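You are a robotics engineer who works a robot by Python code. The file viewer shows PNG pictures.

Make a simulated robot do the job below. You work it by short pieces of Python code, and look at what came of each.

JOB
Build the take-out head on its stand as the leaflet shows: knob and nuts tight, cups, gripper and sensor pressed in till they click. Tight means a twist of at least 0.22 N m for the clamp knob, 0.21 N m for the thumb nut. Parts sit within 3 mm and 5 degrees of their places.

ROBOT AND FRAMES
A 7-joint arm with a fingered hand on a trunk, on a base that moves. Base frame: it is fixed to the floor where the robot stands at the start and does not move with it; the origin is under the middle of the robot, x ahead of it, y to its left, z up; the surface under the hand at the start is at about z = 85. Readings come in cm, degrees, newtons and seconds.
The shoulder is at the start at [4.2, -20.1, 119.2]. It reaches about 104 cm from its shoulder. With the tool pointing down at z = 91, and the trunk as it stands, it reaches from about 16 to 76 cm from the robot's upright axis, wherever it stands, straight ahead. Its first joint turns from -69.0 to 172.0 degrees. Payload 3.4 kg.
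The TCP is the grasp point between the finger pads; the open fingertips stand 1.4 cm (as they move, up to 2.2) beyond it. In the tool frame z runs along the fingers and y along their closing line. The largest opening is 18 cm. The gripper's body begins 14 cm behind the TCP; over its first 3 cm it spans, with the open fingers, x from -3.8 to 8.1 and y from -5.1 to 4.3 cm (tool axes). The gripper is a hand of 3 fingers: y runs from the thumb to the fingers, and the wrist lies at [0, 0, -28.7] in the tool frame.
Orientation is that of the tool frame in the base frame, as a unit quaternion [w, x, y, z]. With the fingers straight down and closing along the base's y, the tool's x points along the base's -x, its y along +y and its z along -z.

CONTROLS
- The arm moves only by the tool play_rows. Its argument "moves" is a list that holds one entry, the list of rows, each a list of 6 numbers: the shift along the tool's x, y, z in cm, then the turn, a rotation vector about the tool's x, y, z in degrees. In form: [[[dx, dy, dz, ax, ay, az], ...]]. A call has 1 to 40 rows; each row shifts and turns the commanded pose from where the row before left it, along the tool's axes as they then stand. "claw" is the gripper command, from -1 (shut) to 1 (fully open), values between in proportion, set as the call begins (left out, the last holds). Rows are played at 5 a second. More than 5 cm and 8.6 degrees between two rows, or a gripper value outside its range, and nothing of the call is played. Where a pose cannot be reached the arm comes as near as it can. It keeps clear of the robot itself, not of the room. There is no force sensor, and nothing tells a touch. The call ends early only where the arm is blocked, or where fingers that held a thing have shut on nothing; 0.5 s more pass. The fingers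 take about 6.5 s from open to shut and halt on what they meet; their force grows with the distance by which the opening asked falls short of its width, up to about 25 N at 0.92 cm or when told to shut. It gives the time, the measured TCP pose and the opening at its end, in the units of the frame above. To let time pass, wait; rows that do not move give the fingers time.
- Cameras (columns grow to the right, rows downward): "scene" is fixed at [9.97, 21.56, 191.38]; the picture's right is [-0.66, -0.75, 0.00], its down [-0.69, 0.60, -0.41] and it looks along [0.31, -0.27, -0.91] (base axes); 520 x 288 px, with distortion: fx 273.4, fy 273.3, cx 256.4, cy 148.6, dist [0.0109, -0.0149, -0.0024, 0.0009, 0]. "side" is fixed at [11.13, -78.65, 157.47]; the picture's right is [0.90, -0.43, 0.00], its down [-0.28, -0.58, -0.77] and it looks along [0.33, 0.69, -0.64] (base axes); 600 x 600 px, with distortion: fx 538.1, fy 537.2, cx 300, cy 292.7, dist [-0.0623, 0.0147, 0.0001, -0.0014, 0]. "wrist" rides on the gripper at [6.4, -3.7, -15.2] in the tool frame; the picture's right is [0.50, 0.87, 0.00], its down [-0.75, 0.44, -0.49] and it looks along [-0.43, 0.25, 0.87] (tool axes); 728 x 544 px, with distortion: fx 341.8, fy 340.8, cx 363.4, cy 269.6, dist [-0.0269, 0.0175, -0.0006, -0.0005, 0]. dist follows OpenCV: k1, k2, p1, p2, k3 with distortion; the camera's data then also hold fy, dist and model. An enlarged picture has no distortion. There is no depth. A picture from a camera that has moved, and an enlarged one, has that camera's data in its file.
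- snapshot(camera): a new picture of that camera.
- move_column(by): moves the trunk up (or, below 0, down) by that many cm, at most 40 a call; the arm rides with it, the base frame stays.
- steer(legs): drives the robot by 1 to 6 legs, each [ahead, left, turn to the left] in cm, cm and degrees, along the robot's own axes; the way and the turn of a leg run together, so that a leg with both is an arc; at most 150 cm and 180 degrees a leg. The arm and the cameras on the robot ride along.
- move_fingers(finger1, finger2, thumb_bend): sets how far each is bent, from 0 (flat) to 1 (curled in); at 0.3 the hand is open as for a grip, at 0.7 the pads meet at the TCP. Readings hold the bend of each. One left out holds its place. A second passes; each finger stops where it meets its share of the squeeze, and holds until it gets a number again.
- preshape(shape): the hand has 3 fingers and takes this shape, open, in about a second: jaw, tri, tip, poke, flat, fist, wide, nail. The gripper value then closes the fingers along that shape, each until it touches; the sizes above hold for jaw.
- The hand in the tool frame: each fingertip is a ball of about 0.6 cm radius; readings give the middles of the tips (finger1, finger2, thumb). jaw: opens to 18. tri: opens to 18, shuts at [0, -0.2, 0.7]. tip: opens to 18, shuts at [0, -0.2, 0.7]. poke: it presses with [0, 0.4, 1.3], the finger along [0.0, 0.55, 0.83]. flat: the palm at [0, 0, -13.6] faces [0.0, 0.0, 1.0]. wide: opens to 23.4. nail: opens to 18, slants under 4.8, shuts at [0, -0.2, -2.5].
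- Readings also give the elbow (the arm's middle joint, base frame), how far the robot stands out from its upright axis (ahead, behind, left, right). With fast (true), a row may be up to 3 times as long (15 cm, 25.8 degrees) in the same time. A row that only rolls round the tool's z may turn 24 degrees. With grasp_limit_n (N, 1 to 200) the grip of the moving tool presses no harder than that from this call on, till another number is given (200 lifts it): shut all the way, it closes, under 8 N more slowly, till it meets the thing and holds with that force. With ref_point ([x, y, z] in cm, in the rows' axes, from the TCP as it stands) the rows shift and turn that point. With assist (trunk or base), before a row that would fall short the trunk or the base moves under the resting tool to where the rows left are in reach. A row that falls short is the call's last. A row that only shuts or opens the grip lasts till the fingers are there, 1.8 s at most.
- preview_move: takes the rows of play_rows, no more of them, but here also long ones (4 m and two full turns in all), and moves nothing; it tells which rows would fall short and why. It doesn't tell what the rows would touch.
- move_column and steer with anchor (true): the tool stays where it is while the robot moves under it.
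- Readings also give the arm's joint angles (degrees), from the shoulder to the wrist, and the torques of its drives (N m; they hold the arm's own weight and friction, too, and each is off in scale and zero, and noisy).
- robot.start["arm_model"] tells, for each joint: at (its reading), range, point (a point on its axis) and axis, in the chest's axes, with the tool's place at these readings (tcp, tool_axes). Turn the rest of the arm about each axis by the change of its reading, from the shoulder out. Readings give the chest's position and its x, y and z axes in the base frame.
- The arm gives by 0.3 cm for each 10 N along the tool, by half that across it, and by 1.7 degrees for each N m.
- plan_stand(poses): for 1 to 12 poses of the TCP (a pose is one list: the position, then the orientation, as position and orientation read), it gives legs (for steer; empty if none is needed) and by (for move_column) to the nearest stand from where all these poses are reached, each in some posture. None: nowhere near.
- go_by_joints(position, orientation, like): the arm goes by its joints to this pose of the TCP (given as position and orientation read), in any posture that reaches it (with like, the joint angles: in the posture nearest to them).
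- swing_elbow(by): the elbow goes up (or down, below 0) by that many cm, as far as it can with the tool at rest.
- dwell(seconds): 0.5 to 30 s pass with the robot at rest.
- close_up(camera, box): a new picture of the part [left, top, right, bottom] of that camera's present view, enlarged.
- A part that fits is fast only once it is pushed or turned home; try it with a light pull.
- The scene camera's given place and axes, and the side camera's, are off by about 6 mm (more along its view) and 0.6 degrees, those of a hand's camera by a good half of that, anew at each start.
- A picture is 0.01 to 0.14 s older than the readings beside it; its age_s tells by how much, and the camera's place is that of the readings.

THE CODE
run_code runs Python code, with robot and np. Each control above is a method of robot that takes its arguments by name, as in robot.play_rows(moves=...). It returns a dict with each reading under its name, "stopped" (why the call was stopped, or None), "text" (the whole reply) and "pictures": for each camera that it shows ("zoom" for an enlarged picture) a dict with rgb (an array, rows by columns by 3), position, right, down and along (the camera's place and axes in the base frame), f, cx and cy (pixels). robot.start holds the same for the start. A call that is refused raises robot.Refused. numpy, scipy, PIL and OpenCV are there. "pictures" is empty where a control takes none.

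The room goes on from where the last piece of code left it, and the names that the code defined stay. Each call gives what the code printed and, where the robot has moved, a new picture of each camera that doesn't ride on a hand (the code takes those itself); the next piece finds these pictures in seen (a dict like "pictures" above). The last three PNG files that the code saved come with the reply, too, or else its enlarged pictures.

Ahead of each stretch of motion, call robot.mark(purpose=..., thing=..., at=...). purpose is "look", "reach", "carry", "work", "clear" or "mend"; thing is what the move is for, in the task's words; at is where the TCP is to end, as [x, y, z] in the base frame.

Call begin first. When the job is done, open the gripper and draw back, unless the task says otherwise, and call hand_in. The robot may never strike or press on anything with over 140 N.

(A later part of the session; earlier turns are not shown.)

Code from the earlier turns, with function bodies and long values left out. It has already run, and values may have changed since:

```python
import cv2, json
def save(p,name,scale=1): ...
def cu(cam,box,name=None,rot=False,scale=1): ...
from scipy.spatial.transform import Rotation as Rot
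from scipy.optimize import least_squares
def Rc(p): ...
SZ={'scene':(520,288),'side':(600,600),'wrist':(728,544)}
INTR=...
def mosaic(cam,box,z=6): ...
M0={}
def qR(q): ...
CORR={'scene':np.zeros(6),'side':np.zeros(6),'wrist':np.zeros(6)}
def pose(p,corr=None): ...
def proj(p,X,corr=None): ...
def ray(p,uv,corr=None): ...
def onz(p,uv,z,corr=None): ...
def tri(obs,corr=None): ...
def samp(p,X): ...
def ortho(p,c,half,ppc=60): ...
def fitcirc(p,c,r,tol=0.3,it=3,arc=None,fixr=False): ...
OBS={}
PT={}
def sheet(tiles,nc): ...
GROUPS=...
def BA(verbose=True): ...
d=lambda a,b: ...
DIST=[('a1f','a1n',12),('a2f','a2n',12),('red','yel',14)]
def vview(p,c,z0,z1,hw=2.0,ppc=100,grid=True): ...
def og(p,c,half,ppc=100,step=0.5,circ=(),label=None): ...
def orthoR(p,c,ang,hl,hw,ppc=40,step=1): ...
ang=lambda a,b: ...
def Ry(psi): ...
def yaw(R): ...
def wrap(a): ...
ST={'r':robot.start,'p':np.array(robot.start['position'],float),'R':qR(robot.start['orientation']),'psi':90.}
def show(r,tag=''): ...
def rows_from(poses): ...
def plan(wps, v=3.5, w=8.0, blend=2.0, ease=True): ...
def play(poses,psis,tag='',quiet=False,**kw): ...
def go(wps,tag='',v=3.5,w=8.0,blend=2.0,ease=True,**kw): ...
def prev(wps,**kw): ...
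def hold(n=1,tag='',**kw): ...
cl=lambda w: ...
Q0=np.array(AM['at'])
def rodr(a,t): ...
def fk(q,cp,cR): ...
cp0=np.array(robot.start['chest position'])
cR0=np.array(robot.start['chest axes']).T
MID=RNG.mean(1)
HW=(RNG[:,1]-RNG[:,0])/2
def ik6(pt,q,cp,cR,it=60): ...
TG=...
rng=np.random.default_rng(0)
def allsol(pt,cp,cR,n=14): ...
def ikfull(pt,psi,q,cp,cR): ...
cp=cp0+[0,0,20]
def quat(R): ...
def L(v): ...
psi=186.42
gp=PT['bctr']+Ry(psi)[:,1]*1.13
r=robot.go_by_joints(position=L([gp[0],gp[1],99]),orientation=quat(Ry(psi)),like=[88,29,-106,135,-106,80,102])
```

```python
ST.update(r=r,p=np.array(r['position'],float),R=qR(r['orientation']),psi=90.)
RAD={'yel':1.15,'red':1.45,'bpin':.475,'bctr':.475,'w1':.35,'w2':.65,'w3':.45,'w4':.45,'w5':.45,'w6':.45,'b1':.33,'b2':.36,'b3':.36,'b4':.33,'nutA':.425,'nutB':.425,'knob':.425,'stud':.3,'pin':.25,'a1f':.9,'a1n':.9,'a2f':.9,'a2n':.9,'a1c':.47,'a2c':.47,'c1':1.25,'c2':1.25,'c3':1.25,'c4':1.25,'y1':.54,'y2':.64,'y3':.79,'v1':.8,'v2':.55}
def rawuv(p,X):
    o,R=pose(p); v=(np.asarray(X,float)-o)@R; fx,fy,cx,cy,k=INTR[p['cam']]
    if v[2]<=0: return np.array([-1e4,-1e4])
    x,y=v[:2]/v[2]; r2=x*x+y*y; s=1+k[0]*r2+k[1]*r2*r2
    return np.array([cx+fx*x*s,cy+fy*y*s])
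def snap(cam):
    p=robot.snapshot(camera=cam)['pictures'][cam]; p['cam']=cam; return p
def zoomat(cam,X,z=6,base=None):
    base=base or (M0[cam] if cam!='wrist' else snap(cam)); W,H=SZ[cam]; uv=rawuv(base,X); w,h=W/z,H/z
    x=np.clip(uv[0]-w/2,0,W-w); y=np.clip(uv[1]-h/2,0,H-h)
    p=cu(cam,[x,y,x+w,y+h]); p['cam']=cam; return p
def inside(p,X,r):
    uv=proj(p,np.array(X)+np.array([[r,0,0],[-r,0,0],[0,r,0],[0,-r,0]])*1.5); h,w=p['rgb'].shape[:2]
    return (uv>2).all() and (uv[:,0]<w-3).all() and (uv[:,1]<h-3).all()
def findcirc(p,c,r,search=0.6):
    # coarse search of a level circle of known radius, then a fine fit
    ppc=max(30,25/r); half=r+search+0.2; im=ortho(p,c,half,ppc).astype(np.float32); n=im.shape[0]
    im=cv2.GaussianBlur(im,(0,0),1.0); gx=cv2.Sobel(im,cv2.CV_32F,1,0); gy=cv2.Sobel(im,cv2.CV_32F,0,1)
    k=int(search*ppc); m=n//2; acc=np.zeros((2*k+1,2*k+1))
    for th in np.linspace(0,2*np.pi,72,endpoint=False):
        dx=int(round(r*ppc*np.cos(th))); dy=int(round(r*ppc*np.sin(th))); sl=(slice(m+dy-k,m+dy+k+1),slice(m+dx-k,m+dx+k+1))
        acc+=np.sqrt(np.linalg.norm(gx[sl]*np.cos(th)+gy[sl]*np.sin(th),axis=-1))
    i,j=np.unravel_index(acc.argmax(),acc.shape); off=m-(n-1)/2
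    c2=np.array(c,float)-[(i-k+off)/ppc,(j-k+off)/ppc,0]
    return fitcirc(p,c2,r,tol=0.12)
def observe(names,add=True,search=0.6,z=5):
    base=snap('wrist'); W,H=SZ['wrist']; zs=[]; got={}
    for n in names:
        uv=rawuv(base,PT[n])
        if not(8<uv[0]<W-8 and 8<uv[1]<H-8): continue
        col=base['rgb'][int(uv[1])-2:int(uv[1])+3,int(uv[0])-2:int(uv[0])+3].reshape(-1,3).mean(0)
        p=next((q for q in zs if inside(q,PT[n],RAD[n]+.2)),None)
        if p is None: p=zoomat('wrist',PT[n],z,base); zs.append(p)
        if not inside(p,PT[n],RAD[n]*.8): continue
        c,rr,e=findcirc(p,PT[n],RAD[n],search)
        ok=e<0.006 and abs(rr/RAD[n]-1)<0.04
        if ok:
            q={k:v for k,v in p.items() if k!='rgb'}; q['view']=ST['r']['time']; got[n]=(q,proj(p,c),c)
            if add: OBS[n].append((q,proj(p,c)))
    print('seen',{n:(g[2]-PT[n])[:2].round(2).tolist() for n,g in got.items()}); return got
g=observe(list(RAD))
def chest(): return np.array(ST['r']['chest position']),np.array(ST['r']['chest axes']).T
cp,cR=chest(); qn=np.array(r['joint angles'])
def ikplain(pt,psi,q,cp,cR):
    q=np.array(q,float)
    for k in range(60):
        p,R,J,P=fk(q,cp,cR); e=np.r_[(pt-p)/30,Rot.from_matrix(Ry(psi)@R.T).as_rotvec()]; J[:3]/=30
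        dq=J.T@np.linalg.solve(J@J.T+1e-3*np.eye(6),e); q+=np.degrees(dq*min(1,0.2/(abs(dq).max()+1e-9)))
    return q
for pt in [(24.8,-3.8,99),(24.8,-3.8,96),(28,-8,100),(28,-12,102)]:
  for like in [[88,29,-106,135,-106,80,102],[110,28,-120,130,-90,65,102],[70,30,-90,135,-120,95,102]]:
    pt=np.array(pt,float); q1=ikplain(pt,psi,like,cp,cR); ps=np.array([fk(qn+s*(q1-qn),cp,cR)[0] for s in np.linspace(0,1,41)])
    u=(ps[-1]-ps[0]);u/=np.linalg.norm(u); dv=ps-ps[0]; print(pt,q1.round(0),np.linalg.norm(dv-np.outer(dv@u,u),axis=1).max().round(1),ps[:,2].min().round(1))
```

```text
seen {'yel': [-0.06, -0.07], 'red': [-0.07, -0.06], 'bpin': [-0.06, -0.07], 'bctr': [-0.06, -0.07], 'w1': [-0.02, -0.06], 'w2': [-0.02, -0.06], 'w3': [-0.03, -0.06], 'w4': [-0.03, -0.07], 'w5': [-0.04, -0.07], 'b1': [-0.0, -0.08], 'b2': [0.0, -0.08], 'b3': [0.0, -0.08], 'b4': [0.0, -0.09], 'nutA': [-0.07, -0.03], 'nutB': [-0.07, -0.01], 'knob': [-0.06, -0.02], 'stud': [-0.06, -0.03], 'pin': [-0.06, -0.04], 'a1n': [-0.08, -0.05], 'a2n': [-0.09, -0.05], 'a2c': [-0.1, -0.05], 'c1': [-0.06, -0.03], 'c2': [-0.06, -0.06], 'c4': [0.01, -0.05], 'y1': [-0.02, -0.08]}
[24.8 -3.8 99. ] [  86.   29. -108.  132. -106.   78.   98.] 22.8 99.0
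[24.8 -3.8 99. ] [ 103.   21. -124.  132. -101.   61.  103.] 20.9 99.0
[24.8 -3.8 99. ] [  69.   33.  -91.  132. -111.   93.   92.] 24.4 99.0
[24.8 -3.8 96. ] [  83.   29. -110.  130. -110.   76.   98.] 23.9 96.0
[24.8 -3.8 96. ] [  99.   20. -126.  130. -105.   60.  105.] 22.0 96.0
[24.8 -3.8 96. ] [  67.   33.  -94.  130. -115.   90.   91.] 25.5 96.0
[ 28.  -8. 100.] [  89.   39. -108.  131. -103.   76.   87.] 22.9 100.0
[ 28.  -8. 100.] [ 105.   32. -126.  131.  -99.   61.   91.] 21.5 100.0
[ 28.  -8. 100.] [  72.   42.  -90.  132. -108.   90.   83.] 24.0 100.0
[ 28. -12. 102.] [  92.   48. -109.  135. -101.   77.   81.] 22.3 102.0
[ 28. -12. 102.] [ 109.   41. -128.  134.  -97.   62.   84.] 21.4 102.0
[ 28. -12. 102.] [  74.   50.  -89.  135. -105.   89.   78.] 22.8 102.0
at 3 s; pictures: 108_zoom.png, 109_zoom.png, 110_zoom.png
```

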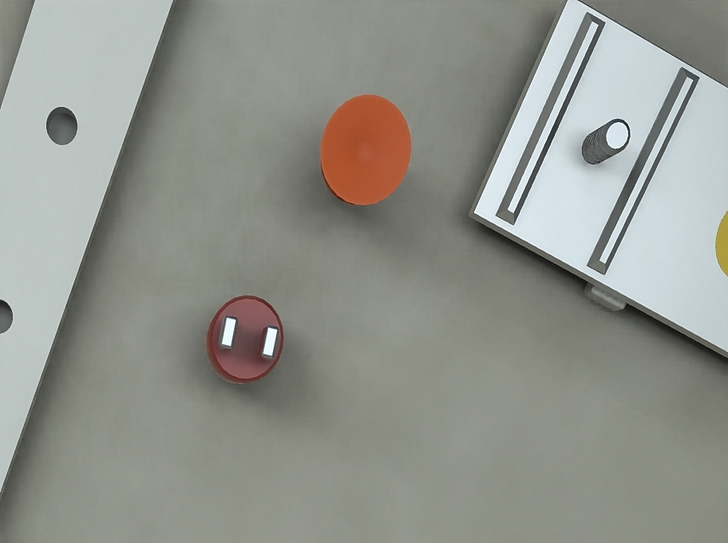

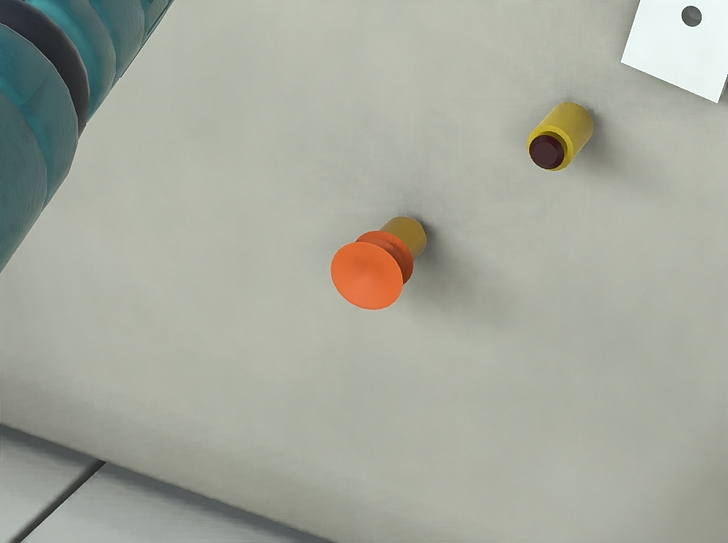

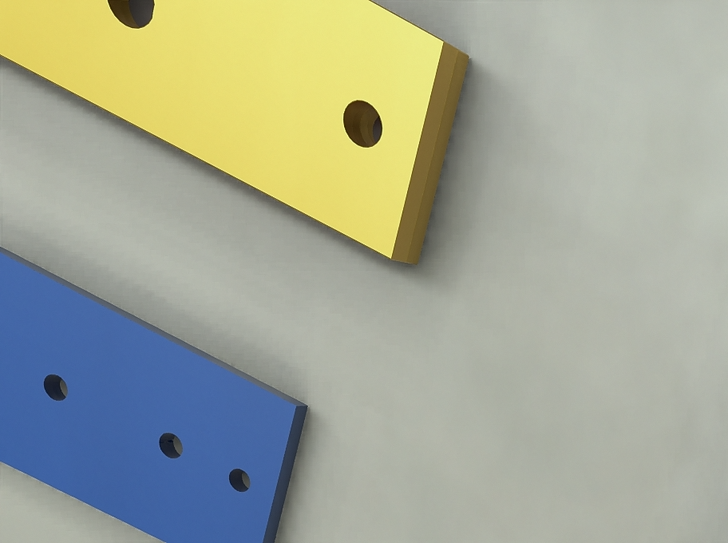

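```python
res=[]
for x in [24.8,27,30,33]:
 for y in [-3.8,-8]:
  for z in [99,102,106,110,114]:
   for like in [[88,29,-106,135,-106,80,102],[110,28,-120,130,-90,65,102],[125,20,-130,130,-80,55,102]]:
    pt=np.array([x,y,z],float); q1=ikplain(pt,psi,like,cp,cR); ps=np.array([fk(qn+s*(q1-qn),cp,cR)[0] for s in np.linspace(0,1,21)])
    u=(ps[-1]-ps[0]);u/=np.linalg.norm(u); dv=ps-ps[0]; dev=np.linalg.norm(dv-np.outer(dv@u,u),axis=1).max(); mg=(HW-abs(q1-MID)).min()
    if dev<19.5 and mg>3 and y>-5: print(pt,q1.round(0),dev.round(1),mg.round(0),fk(q1,cp,cR)[3][3].round(0))
```

```text
[24.8 -3.8 99. ] [ 114.   12. -134.  131.  -97.   46.  107.] 19.3 13.0 [ 38. -26. 153.]
[ 24.8  -3.8 102. ] [ 117.   14. -132.  133.  -92.   48.  103.] 18.2 11.0 [ 37. -27. 155.]
[ 24.8  -3.8 106. ] [ 110.   25. -118.  135.  -90.   64.   99.] 18.4 9.0 [ 37. -34. 150.]
[ 24.8  -3.8 106. ] [ 121.   18. -128.  135.  -85.   51.   98.] 17.0 9.0 [ 35. -30. 157.]
[ 24.8  -3.8 110. ] [ 96.  31. -97. 135. -89.  83.  97.] 18.7 9.0 [ 36. -37. 143.]
[ 24.8  -3.8 110. ] [ 114.   27. -114.  135.  -83.   66.   96.] 17.1 9.0 [ 35. -35. 153.]
[ 24.8  -3.8 110. ] [ 126.   22. -125.  136.  -78.   54.   93.] 15.8 8.0 [ 33. -32. 159.]
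[ 24.8  -3.8 114. ] [100.  32. -93. 135. -83.  85.  96.] 17.4 9.0 [ 36. -38. 145.]
[ 24.8  -3.8 114. ] [ 118.   29. -111.  135.  -76.   69.   93.] 15.9 9.0 [ 34. -36. 155.]
[ 24.8  -3.8 114. ] [ 130.   25. -122.  136.  -71.   57.   88.] 14.8 8.0 [ 31. -34. 161.]
[ 27.   -3.8 102. ] [ 117.   17. -132.  130.  -90.   48.   97.] 18.6 14.0 [ 37. -29. 154.]
[ 27.   -3.8 106. ] [ 110.   26. -118.  132.  -89.   64.   94.] 18.9 12.0 [ 36. -35. 150.]
[ 27.   -3.8 106. ] [ 121.   20. -129.  132.  -83.   51.   93.] 17.3 12.0 [ 35. -31. 157.]
[ 27.   -3.8 110. ] [ 97.  32. -98. 132. -89.  83.  93.] 19.1 12.0 [ 36. -38. 143.]
[ 27.   -3.8 110. ] [ 114.   28. -115.  132.  -82.   67.   91.] 17.6 12.0 [ 35. -36. 152.]
[ 27.   -3.8 110. ] [ 125.   23. -126.  133.  -77.   55.   89.] 16.2 11.0 [ 33. -33. 159.]
[ 27.   -3.8 114. ] [100.  33. -94. 132. -83.  85.  92.] 17.8 12.0 [ 36. -38. 145.]
[ 27.   -3.8 114. ] [ 118.   30. -112.  132.  -76.   69.   88.] 16.3 12.0 [ 33. -37. 155.]
[ 27.   -3.8 114. ] [ 129.   26. -123.  133.  -71.   59.   84.] 15.1 11.0 [ 31. -35. 160.]
[ 30.   -3.8 102. ] [ 116.   19. -132.  126.  -87.   49.   90.] 19.3 15.0 [ 36. -30. 154.]
[ 30.   -3.8 106. ] [ 110.   28. -119.  127.  -87.   65.   88.] 19.4 17.0 [ 36. -36. 150.]
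[ 30.   -3.8 106. ] [ 120.   22. -130.  127.  -81.   53.   86.] 18.0 17.0 [ 35. -32. 156.]
[ 30.   -3.8 110. ] [ 114.   30. -116.  128.  -81.   67.   86.] 18.1 16.0 [ 35. -37. 152.]
[ 30.   -3.8 110. ] [ 124.   25. -127.  128.  -76.   56.   83.] 16.7 16.0 [ 33. -34. 158.]
[ 30.   -3.8 114. ] [101.  34. -95. 128. -83.  85.  86.] 18.4 16.0 [ 35. -39. 145.]
[ 30.   -3.8 114. ] [ 117.   31. -113.  128.  -76.   70.   83.] 16.9 16.0 [ 33. -38. 154.]
[ 30.   -3.8 114. ] [ 128.   27. -124.  128.  -70.   60.   79.] 15.6 16.0 [ 31. -35. 160.]
[ 33.   -3.8 106. ] [ 119.   23. -130.  123.  -79.   54.   80.] 18.6 17.0 [ 35. -33. 155.]
[ 33.   -3.8 110. ] [ 113.   30. -116.  124.  -80.   68.   80.] 18.5 20.0 [ 35. -37. 152.]
[ 33.   -3.8 110. ] [ 123.   26. -127.  124.  -74.   57.   77.] 17.3 20.0 [ 33. -34. 157.]
[ 33.   -3.8 114. ] [101.  35. -96. 123. -83.  85.  81.] 18.9 21.0 [ 35. -39. 145.]
[ 33.   -3.8 114. ] [ 117.   32. -113.  123.  -75.   71.   78.] 17.2 21.0 [ 33. -38. 153.]
[ 33.   -3.8 114. ] [ 126.   28. -124.  124.  -69.   61.   74.] 16.1 20.0 [ 32. -36. 159.]
at 3 s; pictures: none, as the robot has not moved
```

```python
robot.mark(purpose='reach',thing='beam of the take-out head',at=L([gp[0],gp[1],87.3]))
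for z,like in [(106,[113,23,-121,135,-89,60,99]),(110,[118,26,-117,135,-81,62,95])]:
    try:
        r=robot.go_by_joints(position=L([gp[0],gp[1],z]),orientation=quat(Ry(psi)),like=like); break
    except robot.Refused as e: print(z,e); r=None
if r:
    print(r['text']); ST.update(r=r,p=np.array([gp[0],gp[1],z]),R=Ry(psi),psi=psi); show(r)
    pv=prev([([gp[0],gp[1],87.3],psi)])
    g=observe(list(RAD))
    save(snap('wrist'),'a.png')
```

```text
106 it found no way there; nothing moved
110 it found no way there; nothing moved
at 3 s; pictures: scene, side
```

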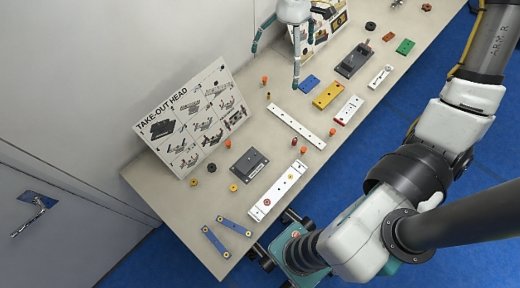

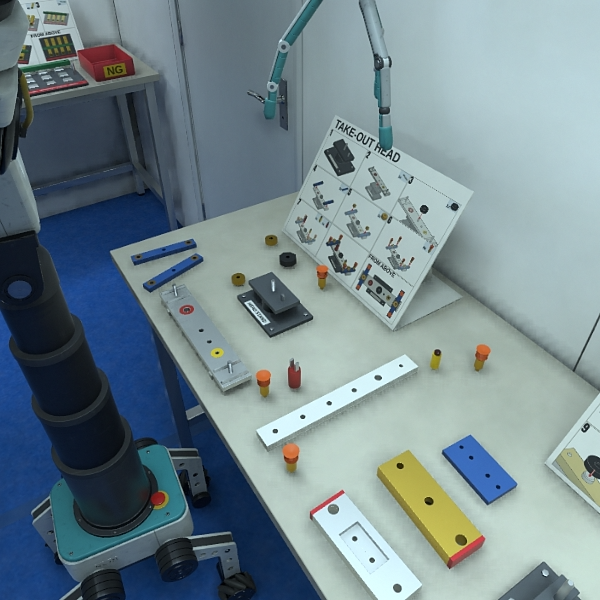

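```python
robot.mark(purpose='reach',thing='beam of the take-out head',at=L([gp[0],gp[1],87.3]))
r=None
for pt in [(27,-3.8,114),(30,-3.8,114),(28,-3.8,118),(32,-3.8,118),(32,-3.8,122),(36,-5,122),(36,-5,126)]:
    pt=np.array(pt,float); q1=ikplain(pt,psi,[118,30,-110,130,-76,70,90],cp,cR); ss=np.linspace(0,1,21); ps=np.array([fk(qn+s*(q1-qn),cp,cR)[0] for s in ss])
    u=(ps[-1]-ps[0]);u/=np.linalg.norm(u); dv=ps-ps[0]; print(pt,q1.round(0),np.linalg.norm(dv-np.outer(dv@u,u),axis=1).max().round(1),np.linalg.norm(dv-np.outer(ss,dv[-1]),axis=1).max().round(1))
    try:
        r=robot.go_by_joints(position=L(pt),orientation=quat(Ry(psi)),like=L(q1)); break
    except robot.Refused as e: print(e)
if r:
    print(r['text']); ST.update(r=r,p=pt,R=Ry(psi),psi=psi); show(r)
    pv=prev([([gp[0],gp[1],97],psi),([gp[0],gp[1],87.3],psi)])
    g=observe(list(RAD))
    save(snap('wrist'),'a.png')
```

```text
[ 27.   -3.8 114. ] [ 117.   30. -111.  132.  -76.   70.   89.] 16.4 19.6
it found no way there; nothing moved
[ 30.   -3.8 114. ] [ 116.   32. -112.  128.  -76.   71.   83.] 17.0 20.6
it found no way there; nothing moved
[ 28.   -3.8 118. ] [ 120.   32. -108.  130.  -71.   74.   84.] 15.6 19.5
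it found no way there; nothing moved
[ 32.   -3.8 118. ] [ 119.   33. -109.  124.  -71.   75.   78.] 16.0 20.8
it found no way there; nothing moved
[ 32.   -3.8 122. ] [ 122.   34. -106.  123.  -66.   79.   76.] 15.0 20.5
it found no way there; nothing moved
[ 36.  -5. 122.] [ 121.   36. -108.  117.  -67.   80.   69.] 15.2 21.6
it found no way there; nothing moved
[ 36.  -5. 126.] [ 124.   36. -105.  115.  -63.   84.   68.] 14.0 21.5
it found no way there; nothing moved
at 3 s; pictures: scene, side
```

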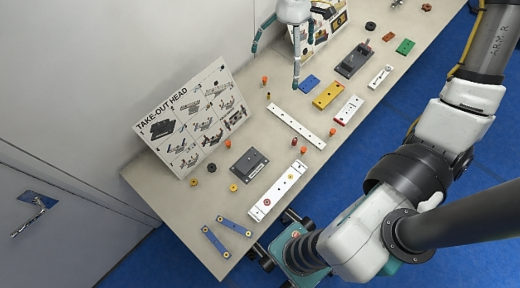

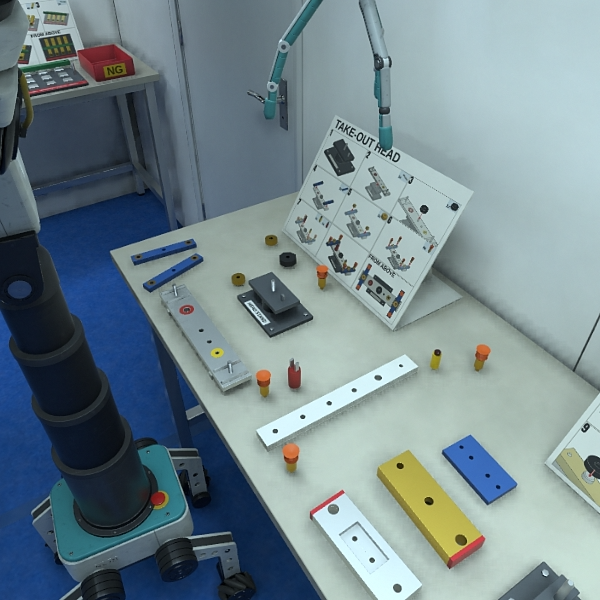

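```python
pv=prev([([gp[0],gp[1],99],psi),([gp[0],gp[1],87.3],psi)])
pv=prev([([38,-18,115],140)])
P7=lambda pt,ps:L(pt)+quat(Ry(ps))
print(robot.plan_stand(poses=[P7(TG[n],186.4) for n in ['beam','stand','standup','knob','a1','a2','nutA','nutB','c3','c2','c4','hRn']])['text'])
print(robot.plan_stand(poses=[P7(TG[n],186.4) for n in ['beam','stand']])['text'])
```

```text
18 would fall short: row 11, 12, 13, 14, 15, 16, 17, 18 (row 11: joint 1, 2 at its end (1 is at the shoulder); short by 0.5 cm and 1.0 degrees; another posture of the arm reaches the last pose; with assist the robot looks for a place from which the rows are in reach)
fingertips at the last pose, as now bent (base frame): [[20.9, -12.4, 86.9], [19.0, 4.1, 86.9], [34.2, -2.6, 86.8]]
9 every row is in reach
fingertips at the last pose, as now bent (base frame): [[28.9, -21.1, 114.5], [39.6, -8.3, 114.5], [45.3, -24.0, 114.5]]
legs: [[7.5, 0.0, 0.0]]
by: -10.0
legs: []
by: 0.0
at 3 s; pictures: scene, side
```

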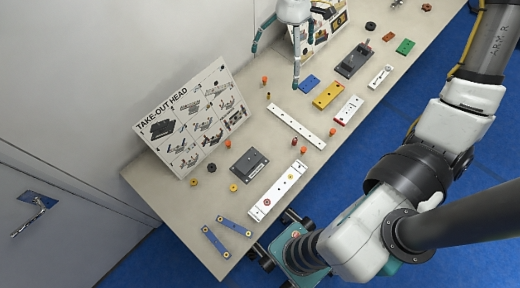

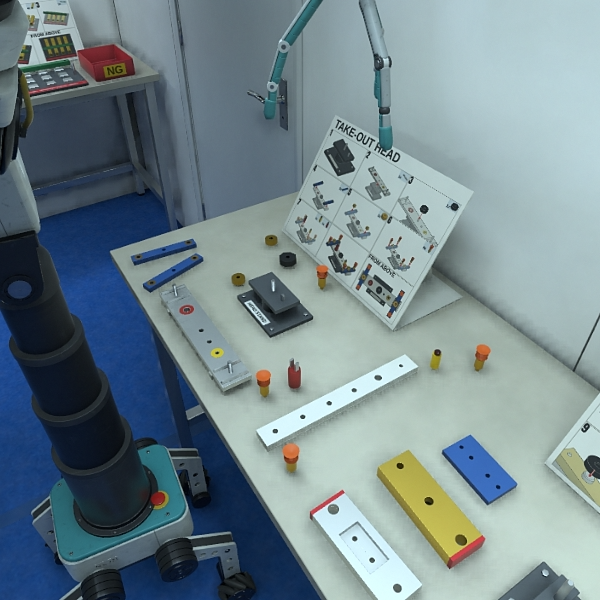

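```python
def dev(qa,qb):
    ss=np.linspace(0,1,15); ps=np.array([fk(qa+s*(qb-qa),cp,cR)[0] for s in ss]); dv=ps-ps[0]
    return np.linalg.norm(dv-np.outer(ss,dv[-1]),axis=1).max().round(1),(ps[:,2].min()-min(ps[0,2],ps[-1,2])).round(1)
qe=ikplain(np.array([gp[0],gp[1],99]),psi,[88,29,-106,135,-106,80,102],cp,cR)
for pt in [(34,-18,114),(32,-24,114),(32,-30,114),(30,-24,108),(28,-18,108),(34,-34,118)]:
  for s in [.35,.5,.65,.8]:
    q1=ikplain(np.array(pt,float),135,qn+s*(qe-qn),cp,cR); print(pt,s,q1.round(0),dev(qn,q1),dev(q1,qe),fk(q1,cp,cR)[3][3].round(0))
```

```text
(34, -18, 114) 0.35 [-35. 136.  29. 129. -68.  57. 103.] (np.float64(2.0), np.float64(0.0)) (np.float64(15.1), np.float64(0.0)) [ 21. -46. 161.]
(34, -18, 114) 0.5 [ 57.  52. -45. 128. -95. 116. 112.] (np.float64(19.9), np.float64(-0.4)) (np.float64(5.1), np.float64(0.0)) [ 25. -49. 127.]
(34, -18, 114) 0.65 [ 70.  57. -60. 128. -91. 106. 113.] (np.float64(20.0), np.float64(-0.2)) (np.float64(3.5), np.float64(0.0)) [ 24. -51. 133.]
(34, -18, 114) 0.8 [ 82.  60. -75. 128. -88.  99. 113.] (np.float64(20.4), np.float64(-0.0)) (np.float64(2.4), np.float64(0.0)) [ 24. -52. 137.]
(32, -24, 114) 0.35 [-27. 123.  21. 132. -73.  64.  97.] (np.float64(2.5), np.float64(0.0)) (np.float64(8.3), np.float64(0.0)) [ 15. -52. 158.]
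(32, -24, 114) 0.5 [ 51.  65. -39. 131. -92. 111. 104.] (np.float64(17.3), np.float64(0.0)) (np.float64(6.0), np.float64(0.0)) [ 18. -54. 130.]
(32, -24, 114) 0.65 [ 66.  70. -57. 131. -89. 103. 104.] (np.float64(18.2), np.float64(0.0)) (np.float64(4.3), np.float64(0.0)) [ 17. -55. 135.]
(32, -24, 114) 0.8 [ 81.  72. -74. 131. -87.  97. 104.] (np.float64(19.1), np.float64(0.0)) (np.float64(3.1), np.float64(0.0)) [ 17. -56. 138.]
(32, -30, 114) 0.35 [-17. 111.  13. 129. -78.  74.  88.] (np.float64(3.7), np.float64(0.0)) (np.float64(7.8), np.float64(0.0)) [  9. -56. 152.]
(32, -30, 114) 0.5 [ 45.  78. -35. 129. -90. 103.  91.] (np.float64(15.2), np.float64(0.0)) (np.float64(7.0), np.float64(0.0)) [ 11. -57. 135.]
(32, -30, 114) 0.65 [ 63.  82. -55. 129. -88.  99.  91.] (np.float64(17.1), np.float64(0.0)) (np.float64(5.3), np.float64(0.0)) [ 10. -58. 137.]
(32, -30, 114) 0.8 [ 79.  83. -73. 129. -87.  96.  91.] (np.float64(18.7), np.float64(0.0)) (np.float64(4.3), np.float64(0.0)) [ 10. -58. 139.]
(30, -24, 108) 0.35 [-36. 123.  20. 135. -83.  57. 104.] (np.float64(3.9), np.float64(0.0)) (np.float64(8.4), np.float64(0.0)) [ 17. -52. 156.]
(30, -24, 108) 0.5 [ 43.  69. -42. 135. -99. 103. 103.] (np.float64(17.7), np.float64(0.0)) (np.float64(6.1), np.float64(0.0)) [ 14. -55. 130.]
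(30, -24, 108) 0.65 [ 59.  73. -61. 135. -96.  96. 104.] (np.float64(18.9), np.float64(0.0)) (np.float64(4.2), np.float64(0.0)) [ 15. -56. 134.]
(30, -24, 108) 0.8 [ 75.  75. -78. 135. -95.  91. 105.] (np.float64(20.0), np.float64(0.0)) (np.float64(2.7), np.float64(0.0)) [ 15. -56. 136.]
(28, -18, 108) 0.35 [-42. 137.  28. 138. -83.  50. 119.] (np.float64(4.0), np.float64(0.0)) (np.float64(14.1), np.float64(0.0)) [ 24. -45. 159.]
(28, -18, 108) 0.5 [  47.   57.  -47.  139. -101.  110.  116.] (np.float64(19.4), np.float64(0.0)) (np.float64(4.9), np.float64(0.0)) [ 20. -51. 125.]
(28, -18, 108) 0.65 [ 62.  61. -63. 138. -98. 101. 118.] (np.float64(19.6), np.float64(0.0)) (np.float64(3.2), np.float64(0.0)) [ 21. -52. 131.]
(28, -18, 108) 0.8 [ 76.  63. -79. 138. -96.  93. 119.] (np.float64(20.1), np.float64(0.0)) (np.float64(1.8), np.float64(0.0)) [ 22. -53. 135.]
(34, -34, 118) 0.35 [ -7. 107.   9. 123. -75.  82.  79.] (np.float64(4.1), np.float64(0.0)) (np.float64(8.2), np.float64(0.0)) [  7. -57. 151.]
(34, -34, 118) 0.5 [ 48.  81. -32. 122. -86. 107.  84.] (np.float64(14.5), np.float64(0.0)) (np.float64(7.9), np.float64(0.0)) [ 10. -58. 136.]
(34, -34, 118) 0.65 [ 65.  84. -52. 122. -85. 103.  83.] (np.float64(16.6), np.float64(0.0)) (np.float64(6.6), np.float64(0.0)) [  9. -58. 138.]
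(34, -34, 118) 0.8 [ 82.  85. -69. 122. -84. 101.  83.] (np.float64(18.5), np.float64(0.0)) (np.float64(5.8), np.float64(0.0)) [  9. -58. 140.]
at 3 s; pictures: none, as the robot has not moved
```

```python
robot.mark(purpose='reach',thing='beam of the take-out head',at=L([gp[0],gp[1],87.3]))
go([([32,-23.5,114],135)],'half',claw=cl(11))
r=None
for z,like in [(99,[88,29,-106,135,-106,80,102]),(103,[95,29,-108,135,-100,76,102])]:
    try:
        r=robot.go_by_joints(position=L([gp[0],gp[1],z]),orientation=quat(Ry(psi)),like=like); break
    except robot.Refused as e: print(z,e)
if r:
    print(r['text']); ST.update(r=r,p=np.array([gp[0],gp[1],z]),R=Ry(psi),psi=psi); show(r)
    pv=prev([([gp[0],gp[1],87.3],psi)])
g=observe(list(RAD))
save(snap('wrist'),'a.png')
```

```text
half t 6.1 pos [32.02, -23.23, 114.0] err [0.02 0.27 0.  ] rot err [0.21 0.09 0.03] psi 135.0 w 11.16 stop None
   q [-31.2, 122.8, 27.7, 132.2, -73.8, 66.2, 100.2] tq [12.67, 9.66, 6.14, -0.68, 0.94, 0.05, 0.08] tips [[5.27, 3.08, 0.84], [-5.26, 3.08, 0.8], [-0.07, -6.17, 0.78]]
time: 11.2
position: [24.85, -3.95, 98.91]
orientation: [-0.001, 0.745, -0.667, 0.0]
width: 11.16
shape: jaw
bend: [0.46, 0.46, 0.45]
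fingertips: [[5.27, 3.08, 0.84], [-5.26, 3.08, 0.8], [-0.07, -6.17, 0.78]]
joint angles: [84.0, 29.4, -105.3, 132.1, -106.6, 80.4, 98.5]
joint torques: [18.38, 0.35, 6.69, 3.59, 0.87, 0.05, 0.15]
elbow: [36.75, -36.18, 135.04]
trunk travel left (down, up): [-49.9, 4.3]
robot x, y, heading: [-0.19, -0.11, 0.1]
stands out: [44.4, 25.5, 23.7, 43.9]
chest position: [0.41, -0.4, 139.43]
chest axes: [[1.0, 0.0, -0.0037], [0.0, 1.0, 0.0032], [0.0037, -0.0032, 1.0]]
 t 11.2 pos [24.85, -3.95, 98.91] err [ 0.02 -0.1  -0.09] rot err [ 0.09 -0.08 -0.1 ] psi 186.4 w 11.16 stop None
   q [84.0, 29.4, -105.3, 132.1, -106.6, 80.4, 98.5] tq [18.38, 0.35, 6.69, 3.59, 0.87, 0.05, 0.15] tips [[5.27, 3.08, 0.84], [-5.26, 3.08, 0.8], [-0.07, -6.17, 0.78]]
6 every row is in reach
fingertips at the last pose, as now bent (base frame): [[22.3, -9.5, 86.5], [21.2, 1.1, 86.5], [31.0, -3.2, 86.5]]
seen {'yel': [0.09, -0.31], 'red': [0.09, -0.34], 'bpin': [0.09, -0.32], 'bctr': [0.09, -0.33], 'stud': [0.05, -0.31], 'a1f': [0.07, -0.38], 'a1n': [0.1, -0.36], 'a2n': [0.1, -0.39], 'a1c': [0.08, -0.37], 'a2c': [0.09, -0.4]}
at 11 s; pictures: scene, side, a.png
```

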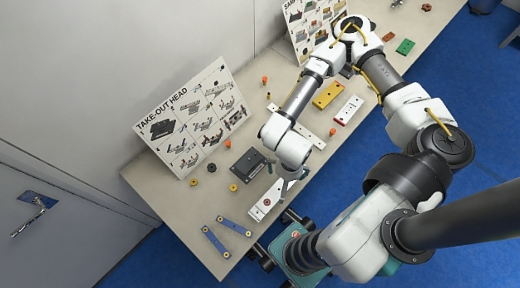

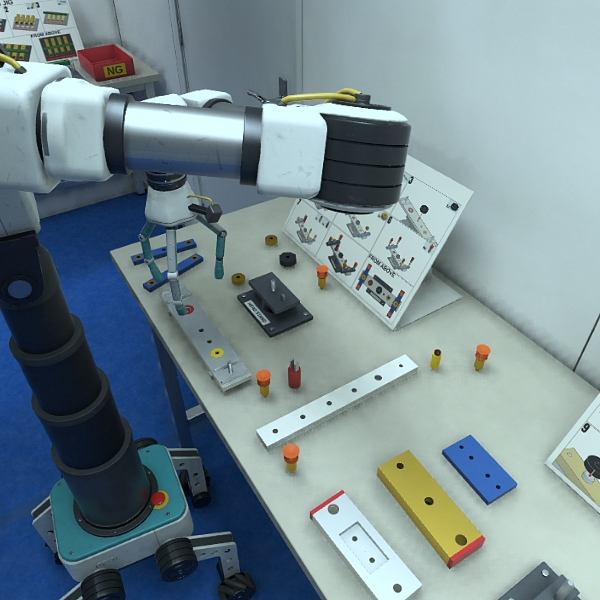

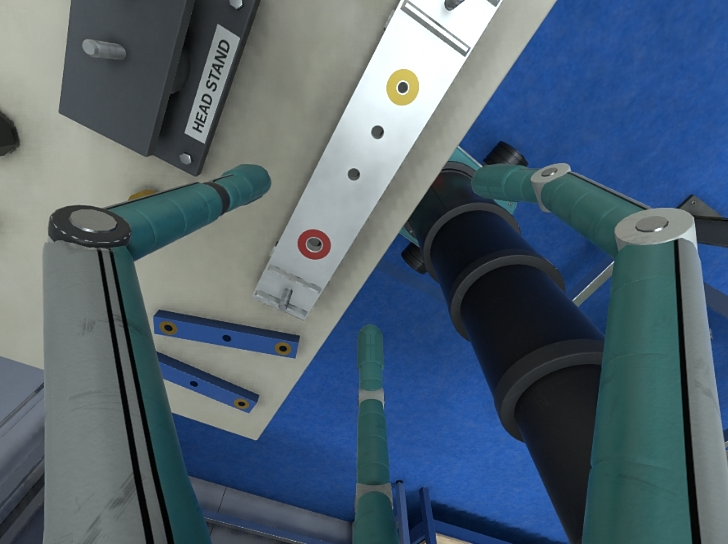

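```python
for n in OBS:
    OBS[n]=[({k:v for k,v in p.items() if k!='rgb'},uv) for p,uv in OBS[n]]
    for p,uv in OBS[n]:
        if p['cam']=='wrist': p.setdefault('view',0.0)
VSIG={}; EXTRA=[]; VERR={}
def BA(verbose=False):
    names=list(OBS); idx={n:i for i,n in enumerate(names)}; cams=['scene','side','wrist']
    ob=[(idx[n],p,uv) for n in names for p,uv in OBS[n]]
    views=sorted({p['view'] for _,p,_ in ob if p['cam']=='wrist'}); nv=len(views)
    I=np.array([o[0] for o in ob]); C=np.array([cams.index(o[1]['cam']) for o in ob]); V=np.array([views.index(o[1]['view']) if o[1]['cam']=='wrist' else nv for o in ob])
    O=np.array([o[1]['position'] for o in ob]); RR=np.array([Rc(o[1]) for o in ob]); F=np.array([o[1]['f'] for o in ob]); UV=np.array([np.array(o[2])-[o[1]['cx'],o[1]['cy']] for o in ob])
    vs=np.array([[.04]*3+[np.radians(.07)]*3 for v in views])*np.array([VSIG.get(v,1) for v in views])[:,None]
    def unpack(x): return x[:18].reshape(3,6),x[18:18+6*nv].reshape(nv,6),x[18+6*nv:].reshape(-1,3)
    def res(x):
        c,v,P=unpack(x); v2=np.vstack([v,np.zeros(6)])
        X=Rot.from_rotvec(-v2[:,3:])[V].apply(P[I]-O-v2[V,:3]); X=np.einsum('ni,nij->nj',X,RR)-c[C,:3]; X=Rot.from_rotvec(-c[:,3:])[C].apply(X)
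        sg=np.maximum(0.35,0.006*F/X[:,2])
        out=[((X[:,:2]/X[:,2:]*F[:,None]-UV)/sg[:,None]).ravel(),(v/vs).ravel()]
        for g in GROUPS:
            z=P[[idx[n] for n in g],2]; out.append((z-z.mean())/0.01)
        out.append([(np.linalg.norm(P[idx[a]]-P[idx[b]])-d_)/0.01 for a,b,d_ in DIST])
        for i,s in enumerate((1,1,.55)): out+= [c[i,:3]/(np.array([.35,.35,.6])*s),c[i,3:]/np.radians(0.4*s)]
        for f in EXTRA: out.append(f(c,P,idx))
        return np.concatenate(out)
    x0=np.r_[CORR['scene'],CORR['side'],CORR['wrist'],np.ravel([VERR.get(v,np.zeros(6)) for v in views]),np.ravel([PT[n] for n in names])]
    s=least_squares(res,x0,loss='soft_l1',f_scale=2,x_scale='jac'); c,v,P=unpack(s.x)
    sd=np.sqrt(np.diag(np.linalg.inv(s.jac.T@s.jac)))
    for i,k in enumerate(cams): CORR[k]=c[i].copy(); print(k,c[i,:3].round(2),np.degrees(c[i,3:]).round(2),'sd',sd[6*i:6*i+3].round(2))
    for k,e in zip(views,v): VERR[k]=e.copy()
    for k in views[-8:]: print(' view',k,VERR[k][:3].round(2),np.degrees(VERR[k][3:]).round(2))
    e=np.linalg.norm(s.fun[:2*len(ob)].reshape(-1,2),axis=1); print('resid',np.median(e).round(2),[(names[I[i]],ob[i][1].get('view',ob[i][1]['cam']),e[i].round(1).item()) for i in np.argsort(-e)[:4]])
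    for n in names: PT[n]=P[idx[n]].copy()
    if verbose: print({n:PT[n].round(2).tolist() for n in names})
BA(True)
W=snap('wrist'); T=np.array(ST['r']['position']);R=qR(ST['r']['orientation'])
print('cam in tool',R.T@(W['position']-T),(R.T@Rc(W)).T.round(4))
ims=[]
for t in ST['r']['fingertips']:
    X=T+R@np.array(t); p=zoomat('wrist',X,5,W); im=p['rgb'].copy(); o,_=pose(p); dd=(X-o)/np.linalg.norm(X-o); a=np.cross(dd,[0,0,1]);a/=np.linalg.norm(a);b=np.cross(dd,a)
    th=np.linspace(0,2*np.pi,60)[:,None]; cv2.polylines(im,[proj(p,X+0.6*(np.cos(th)*a+np.sin(th)*b)).round().astype(np.int32)],True,(255,0,0)); cv2.circle(im,tuple(proj(p,X).round().astype(int).tolist()),2,(255,0,0),-1); ims.append(im[:,120:620])
save(np.hstack(ims),'a.png')
ims=[]
for t in ST['r']['fingertips']:
    X=T+R@np.array(t); ims.append(vview(zoomat('side',X+[0,0,2]),X,96,104,2.5)); print(X)
save(np.hstack(ims),'b.png')
```

```text
scene [-0.23  0.16 -0.49] [-0.36 -0.05 -0.21] sd [0.15 0.16 0.21]
side [-0.12 -0.12 -0.25] [0.22 0.   0.25] sd [0.16 0.18 0.16]
wrist [-0.36  0.03  0.31] [ 0.27  0.17 -0.04] sd [0.04 0.11 0.2 ]
 view 0.0 [-0.03 -0.03  0.  ] [-0.01  0.    0.03]
 view 3.0 [ 0.03  0.02 -0.04] [ 0.01  0.03 -0.02]
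 view 11.2 [-0.    0.    0.03] [0.01 0.   0.01]
resid 0.23 [('stud', 'side', 1.4), ('stud', 'scene', 0.7), ('c1', 'scene', 0.6), ('yel', 'scene', 0.6)]
{'yel': [26.89, -10.79, 86.95], 'bpin': [26.51, -7.41, 86.92], 'bctr': [26.11, -3.83, 86.92], 'red': [25.33, 3.13, 86.95], 'w1': [55.47, -27.71, 86.33], 'w2': [50.3, -28.29, 86.34], 'w3': [45.13, -28.87, 86.33], 'w4': [39.96, -29.45, 86.33], 'w5': [34.79, -30.03, 86.33], 'w6': [29.62, -30.61, 86.33], 'b1': [54.71, -45.92, 85.73], 'b2': [54.84, -48.12, 85.73], 'b3': [55.06, -51.72, 85.73], 'b4': [55.19, -53.91, 85.73], 'nutA': [38.52, 9.2, 86.35], 'nutB': [50.83, 19.77, 86.35], 'knob': [50.92, 10.6, 86.86], 'pin': [42.41, -5.62, 91.14], 'a1f': [32.28, 20.74, 85.96], 'a1c': [26.76, 18.39, 85.93], 'a1n': [21.24, 16.05, 85.96], 'a2f': [32.84, 27.32, 85.96], 'a2c': [26.84, 27.06, 85.93], 'a2n': [20.85, 26.81, 85.96], 'c1': [53.74, -0.52, 90.13], 'c2': [31.36, -22.13, 90.13], 'c3': [29.3, -37.35, 90.13], 'c4': [68.31, -33.66, 90.13], 'y1': [43.56, -45.06, 87.11], 'y2': [44.07, -51.64, 87.11], 'y3': [44.57, -58.23, 87.11], 'v1': [31.55, -46.42, 86.51], 'v2': [33.71, -59.44, 86.51], 'stud': [42.01, -2.04, 92.34]}
cam in tool [  6.37267601  -3.69078917 -15.1830325 ] [[ 5.008e-01  8.656e-01 -1.000e-04]
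 [-7.535e-01  4.359e-01 -4.922e-01]
 [-4.260e-01  2.466e-01  8.705e-01]]
[22.37033538 -9.52592225 98.05838131]
[21.21044082  0.93993764 98.11242945]
[30.97578272 -3.19967297 98.13928903]
at 11 s; pictures: a.png, b.png
```

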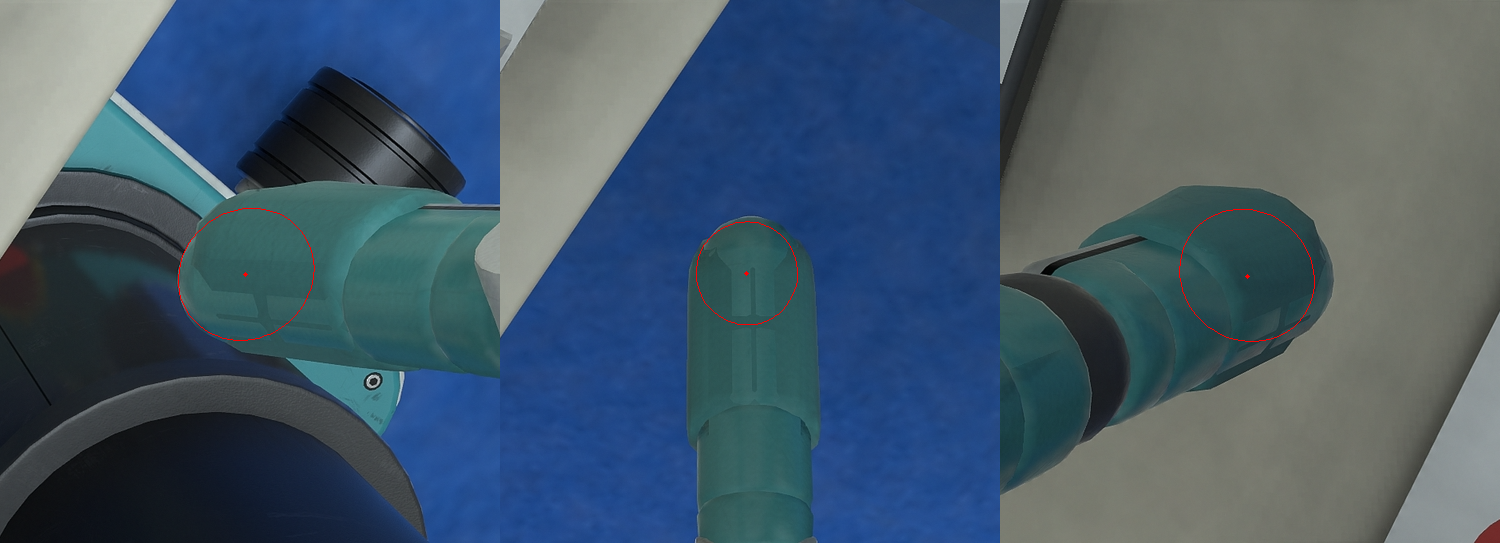

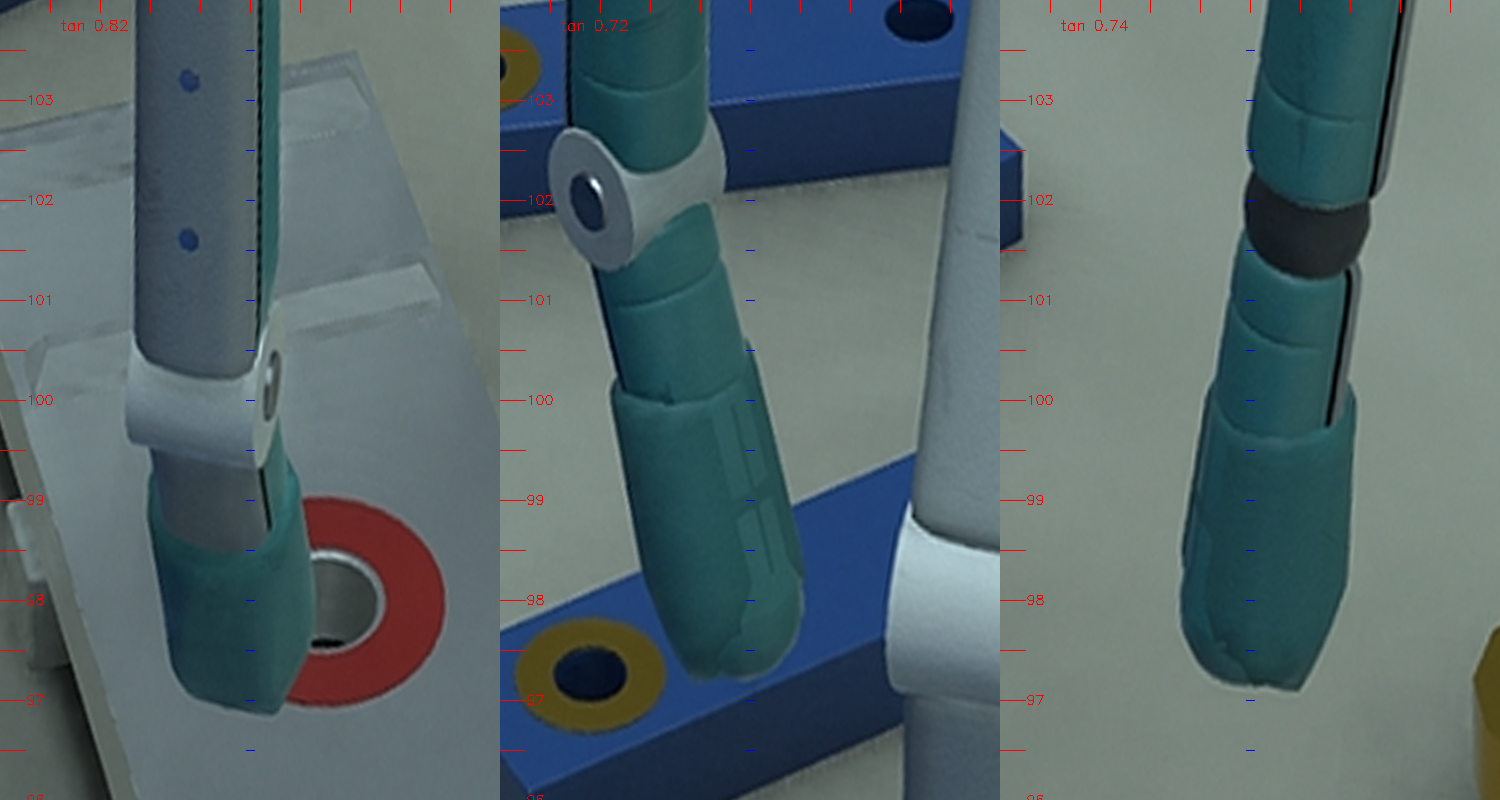

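```python
TIPOBS=[]
tp=[T+R@np.array(t) for t in ST['r']['fingertips']]
for X,duv in zip(tp,[(-1,0),(5,-4),(17,-2)]):
    p=dict(W); p.pop('rgb'); p['f']=341.8*5; TIPOBS.append((p,X,proj(p,X)+duv,0.06))
S=M0['side']
for X,(u,z) in zip(tp[1:],[(-0.07,97.92),(-0.1,97.88)]):
    o,_=pose(S); h=np.r_[(X-o)[:2],0]; h/=np.linalg.norm(h); rt=np.array([h[1],-h[0],0]); TIPOBS.append((S,X,proj(S,np.r_[X[:2],z]+u*rt),0.07))
def ex_tips(c,P,idx):
    corr=dict(zip(['scene','side','wrist'],c)); return np.concatenate([(proj(p,X,corr)-uv)/p['f']*np.linalg.norm(X-p['position'])/s for p,X,uv,s in TIPOBS])
EXTRA=[ex_tips]; BA(True)
```

```text
scene [-0.31  0.02 -0.63] [-0.36 -0.01 -0.09] sd [0.13 0.12 0.07]
side [-0.24 -0.24 -0.38] [0.22 0.1  0.34] sd [0.12 0.07 0.08]
wrist [-0.41  0.09  0.14] [0.26 0.1  0.07] sd [0.03 0.03 0.06]
 view 0.0 [-0.01 -0.02  0.01] [-0.   -0.    0.02]
 view 3.0 [ 0.04  0.02 -0.04] [ 0.02  0.02 -0.03]
 view 11.2 [-0.01 -0.01  0.04] [0.   0.01 0.  ]
resid 0.23 [('stud', 'side', 1.5), ('stud', 'scene', 0.7), ('yel', 'scene', 0.6), ('bpin', 'scene', 0.6)]
{'yel': [26.93, -10.8, 87.14], 'bpin': [26.56, -7.42, 87.11], 'bctr': [26.17, -3.84, 87.11], 'red': [25.4, 3.12, 87.14], 'w1': [55.47, -27.78, 86.53], 'w2': [50.3, -28.35, 86.53], 'w3': [45.13, -28.92, 86.52], 'w4': [39.96, -29.49, 86.52], 'w5': [34.79, -30.06, 86.52], 'w6': [29.62, -30.63, 86.52], 'b1': [54.67, -45.99, 85.92], 'b2': [54.8, -48.19, 85.92], 'b3': [55.01, -51.79, 85.92], 'b4': [55.13, -53.98, 85.92], 'nutA': [38.61, 9.16, 86.55], 'nutB': [50.94, 19.71, 86.55], 'knob': [51.01, 10.53, 87.05], 'pin': [42.47, -5.66, 91.33], 'a1f': [32.4, 20.71, 86.15], 'a1c': [26.87, 18.38, 86.12], 'a1n': [21.34, 16.05, 86.15], 'a2f': [32.97, 27.29, 86.15], 'a2c': [26.96, 27.05, 86.12], 'a2n': [20.98, 26.81, 86.15], 'c1':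 [53.8, -0.59, 90.32], 'c2': [31.38, -22.15, 90.32], 'c3': [29.28, -37.37, 90.32], 'c4': [68.3, -33.76, 90.33], 'y1': [43.52, -45.11, 87.3], 'y2': [44.02, -51.69, 87.3], 'y3': [44.51, -58.27, 87.3], 'v1': [31.52, -46.44, 86.7], 'v2': [33.64, -59.46, 86.7], 'stud': [42.07, -2.09, 92.54]}
at 11 s; pictures: none, as the robot has not moved
```

```python
psi=ang(PT['yel'],PT['red'])+90; gp=PT['bctr']+Ry(psi)[:,1]*1.13; print(psi,gp)
robot.mark(purpose='reach',thing='beam of the take-out head',at=L([gp[0],gp[1],87.35]))
go([([gp[0],gp[1],87.35],psi)],'down',v=2.5,claw=cl(9.6))
save(snap('wrist'),'a.png'); save(zoomat('side',gp,5),'b.png',1.3); save(zoomat('scene',gp,6),'c.png',1.7)
```

```text
186.29046874748573 [25.04237741 -3.96732797 87.11296787]
down t 13.1 pos [25.14, -3.85, 87.29] err [ 0.1   0.12 -0.06] rot err [0.   0.   0.03] psi 186.3 w 9.57 stop None
   q [73.4, 28.0, -113.2, 122.3, -120.3, 73.5, 95.6] tq [17.16, 0.75, 6.52, 4.89, 0.83, -0.08, 0.19] tips [[4.69, 2.68, 0.74], [-4.68, 2.75, 0.72], [0.02, -5.33, 0.67]]
at 13 s; pictures: scene, side, a.png, b.png, c.png
```

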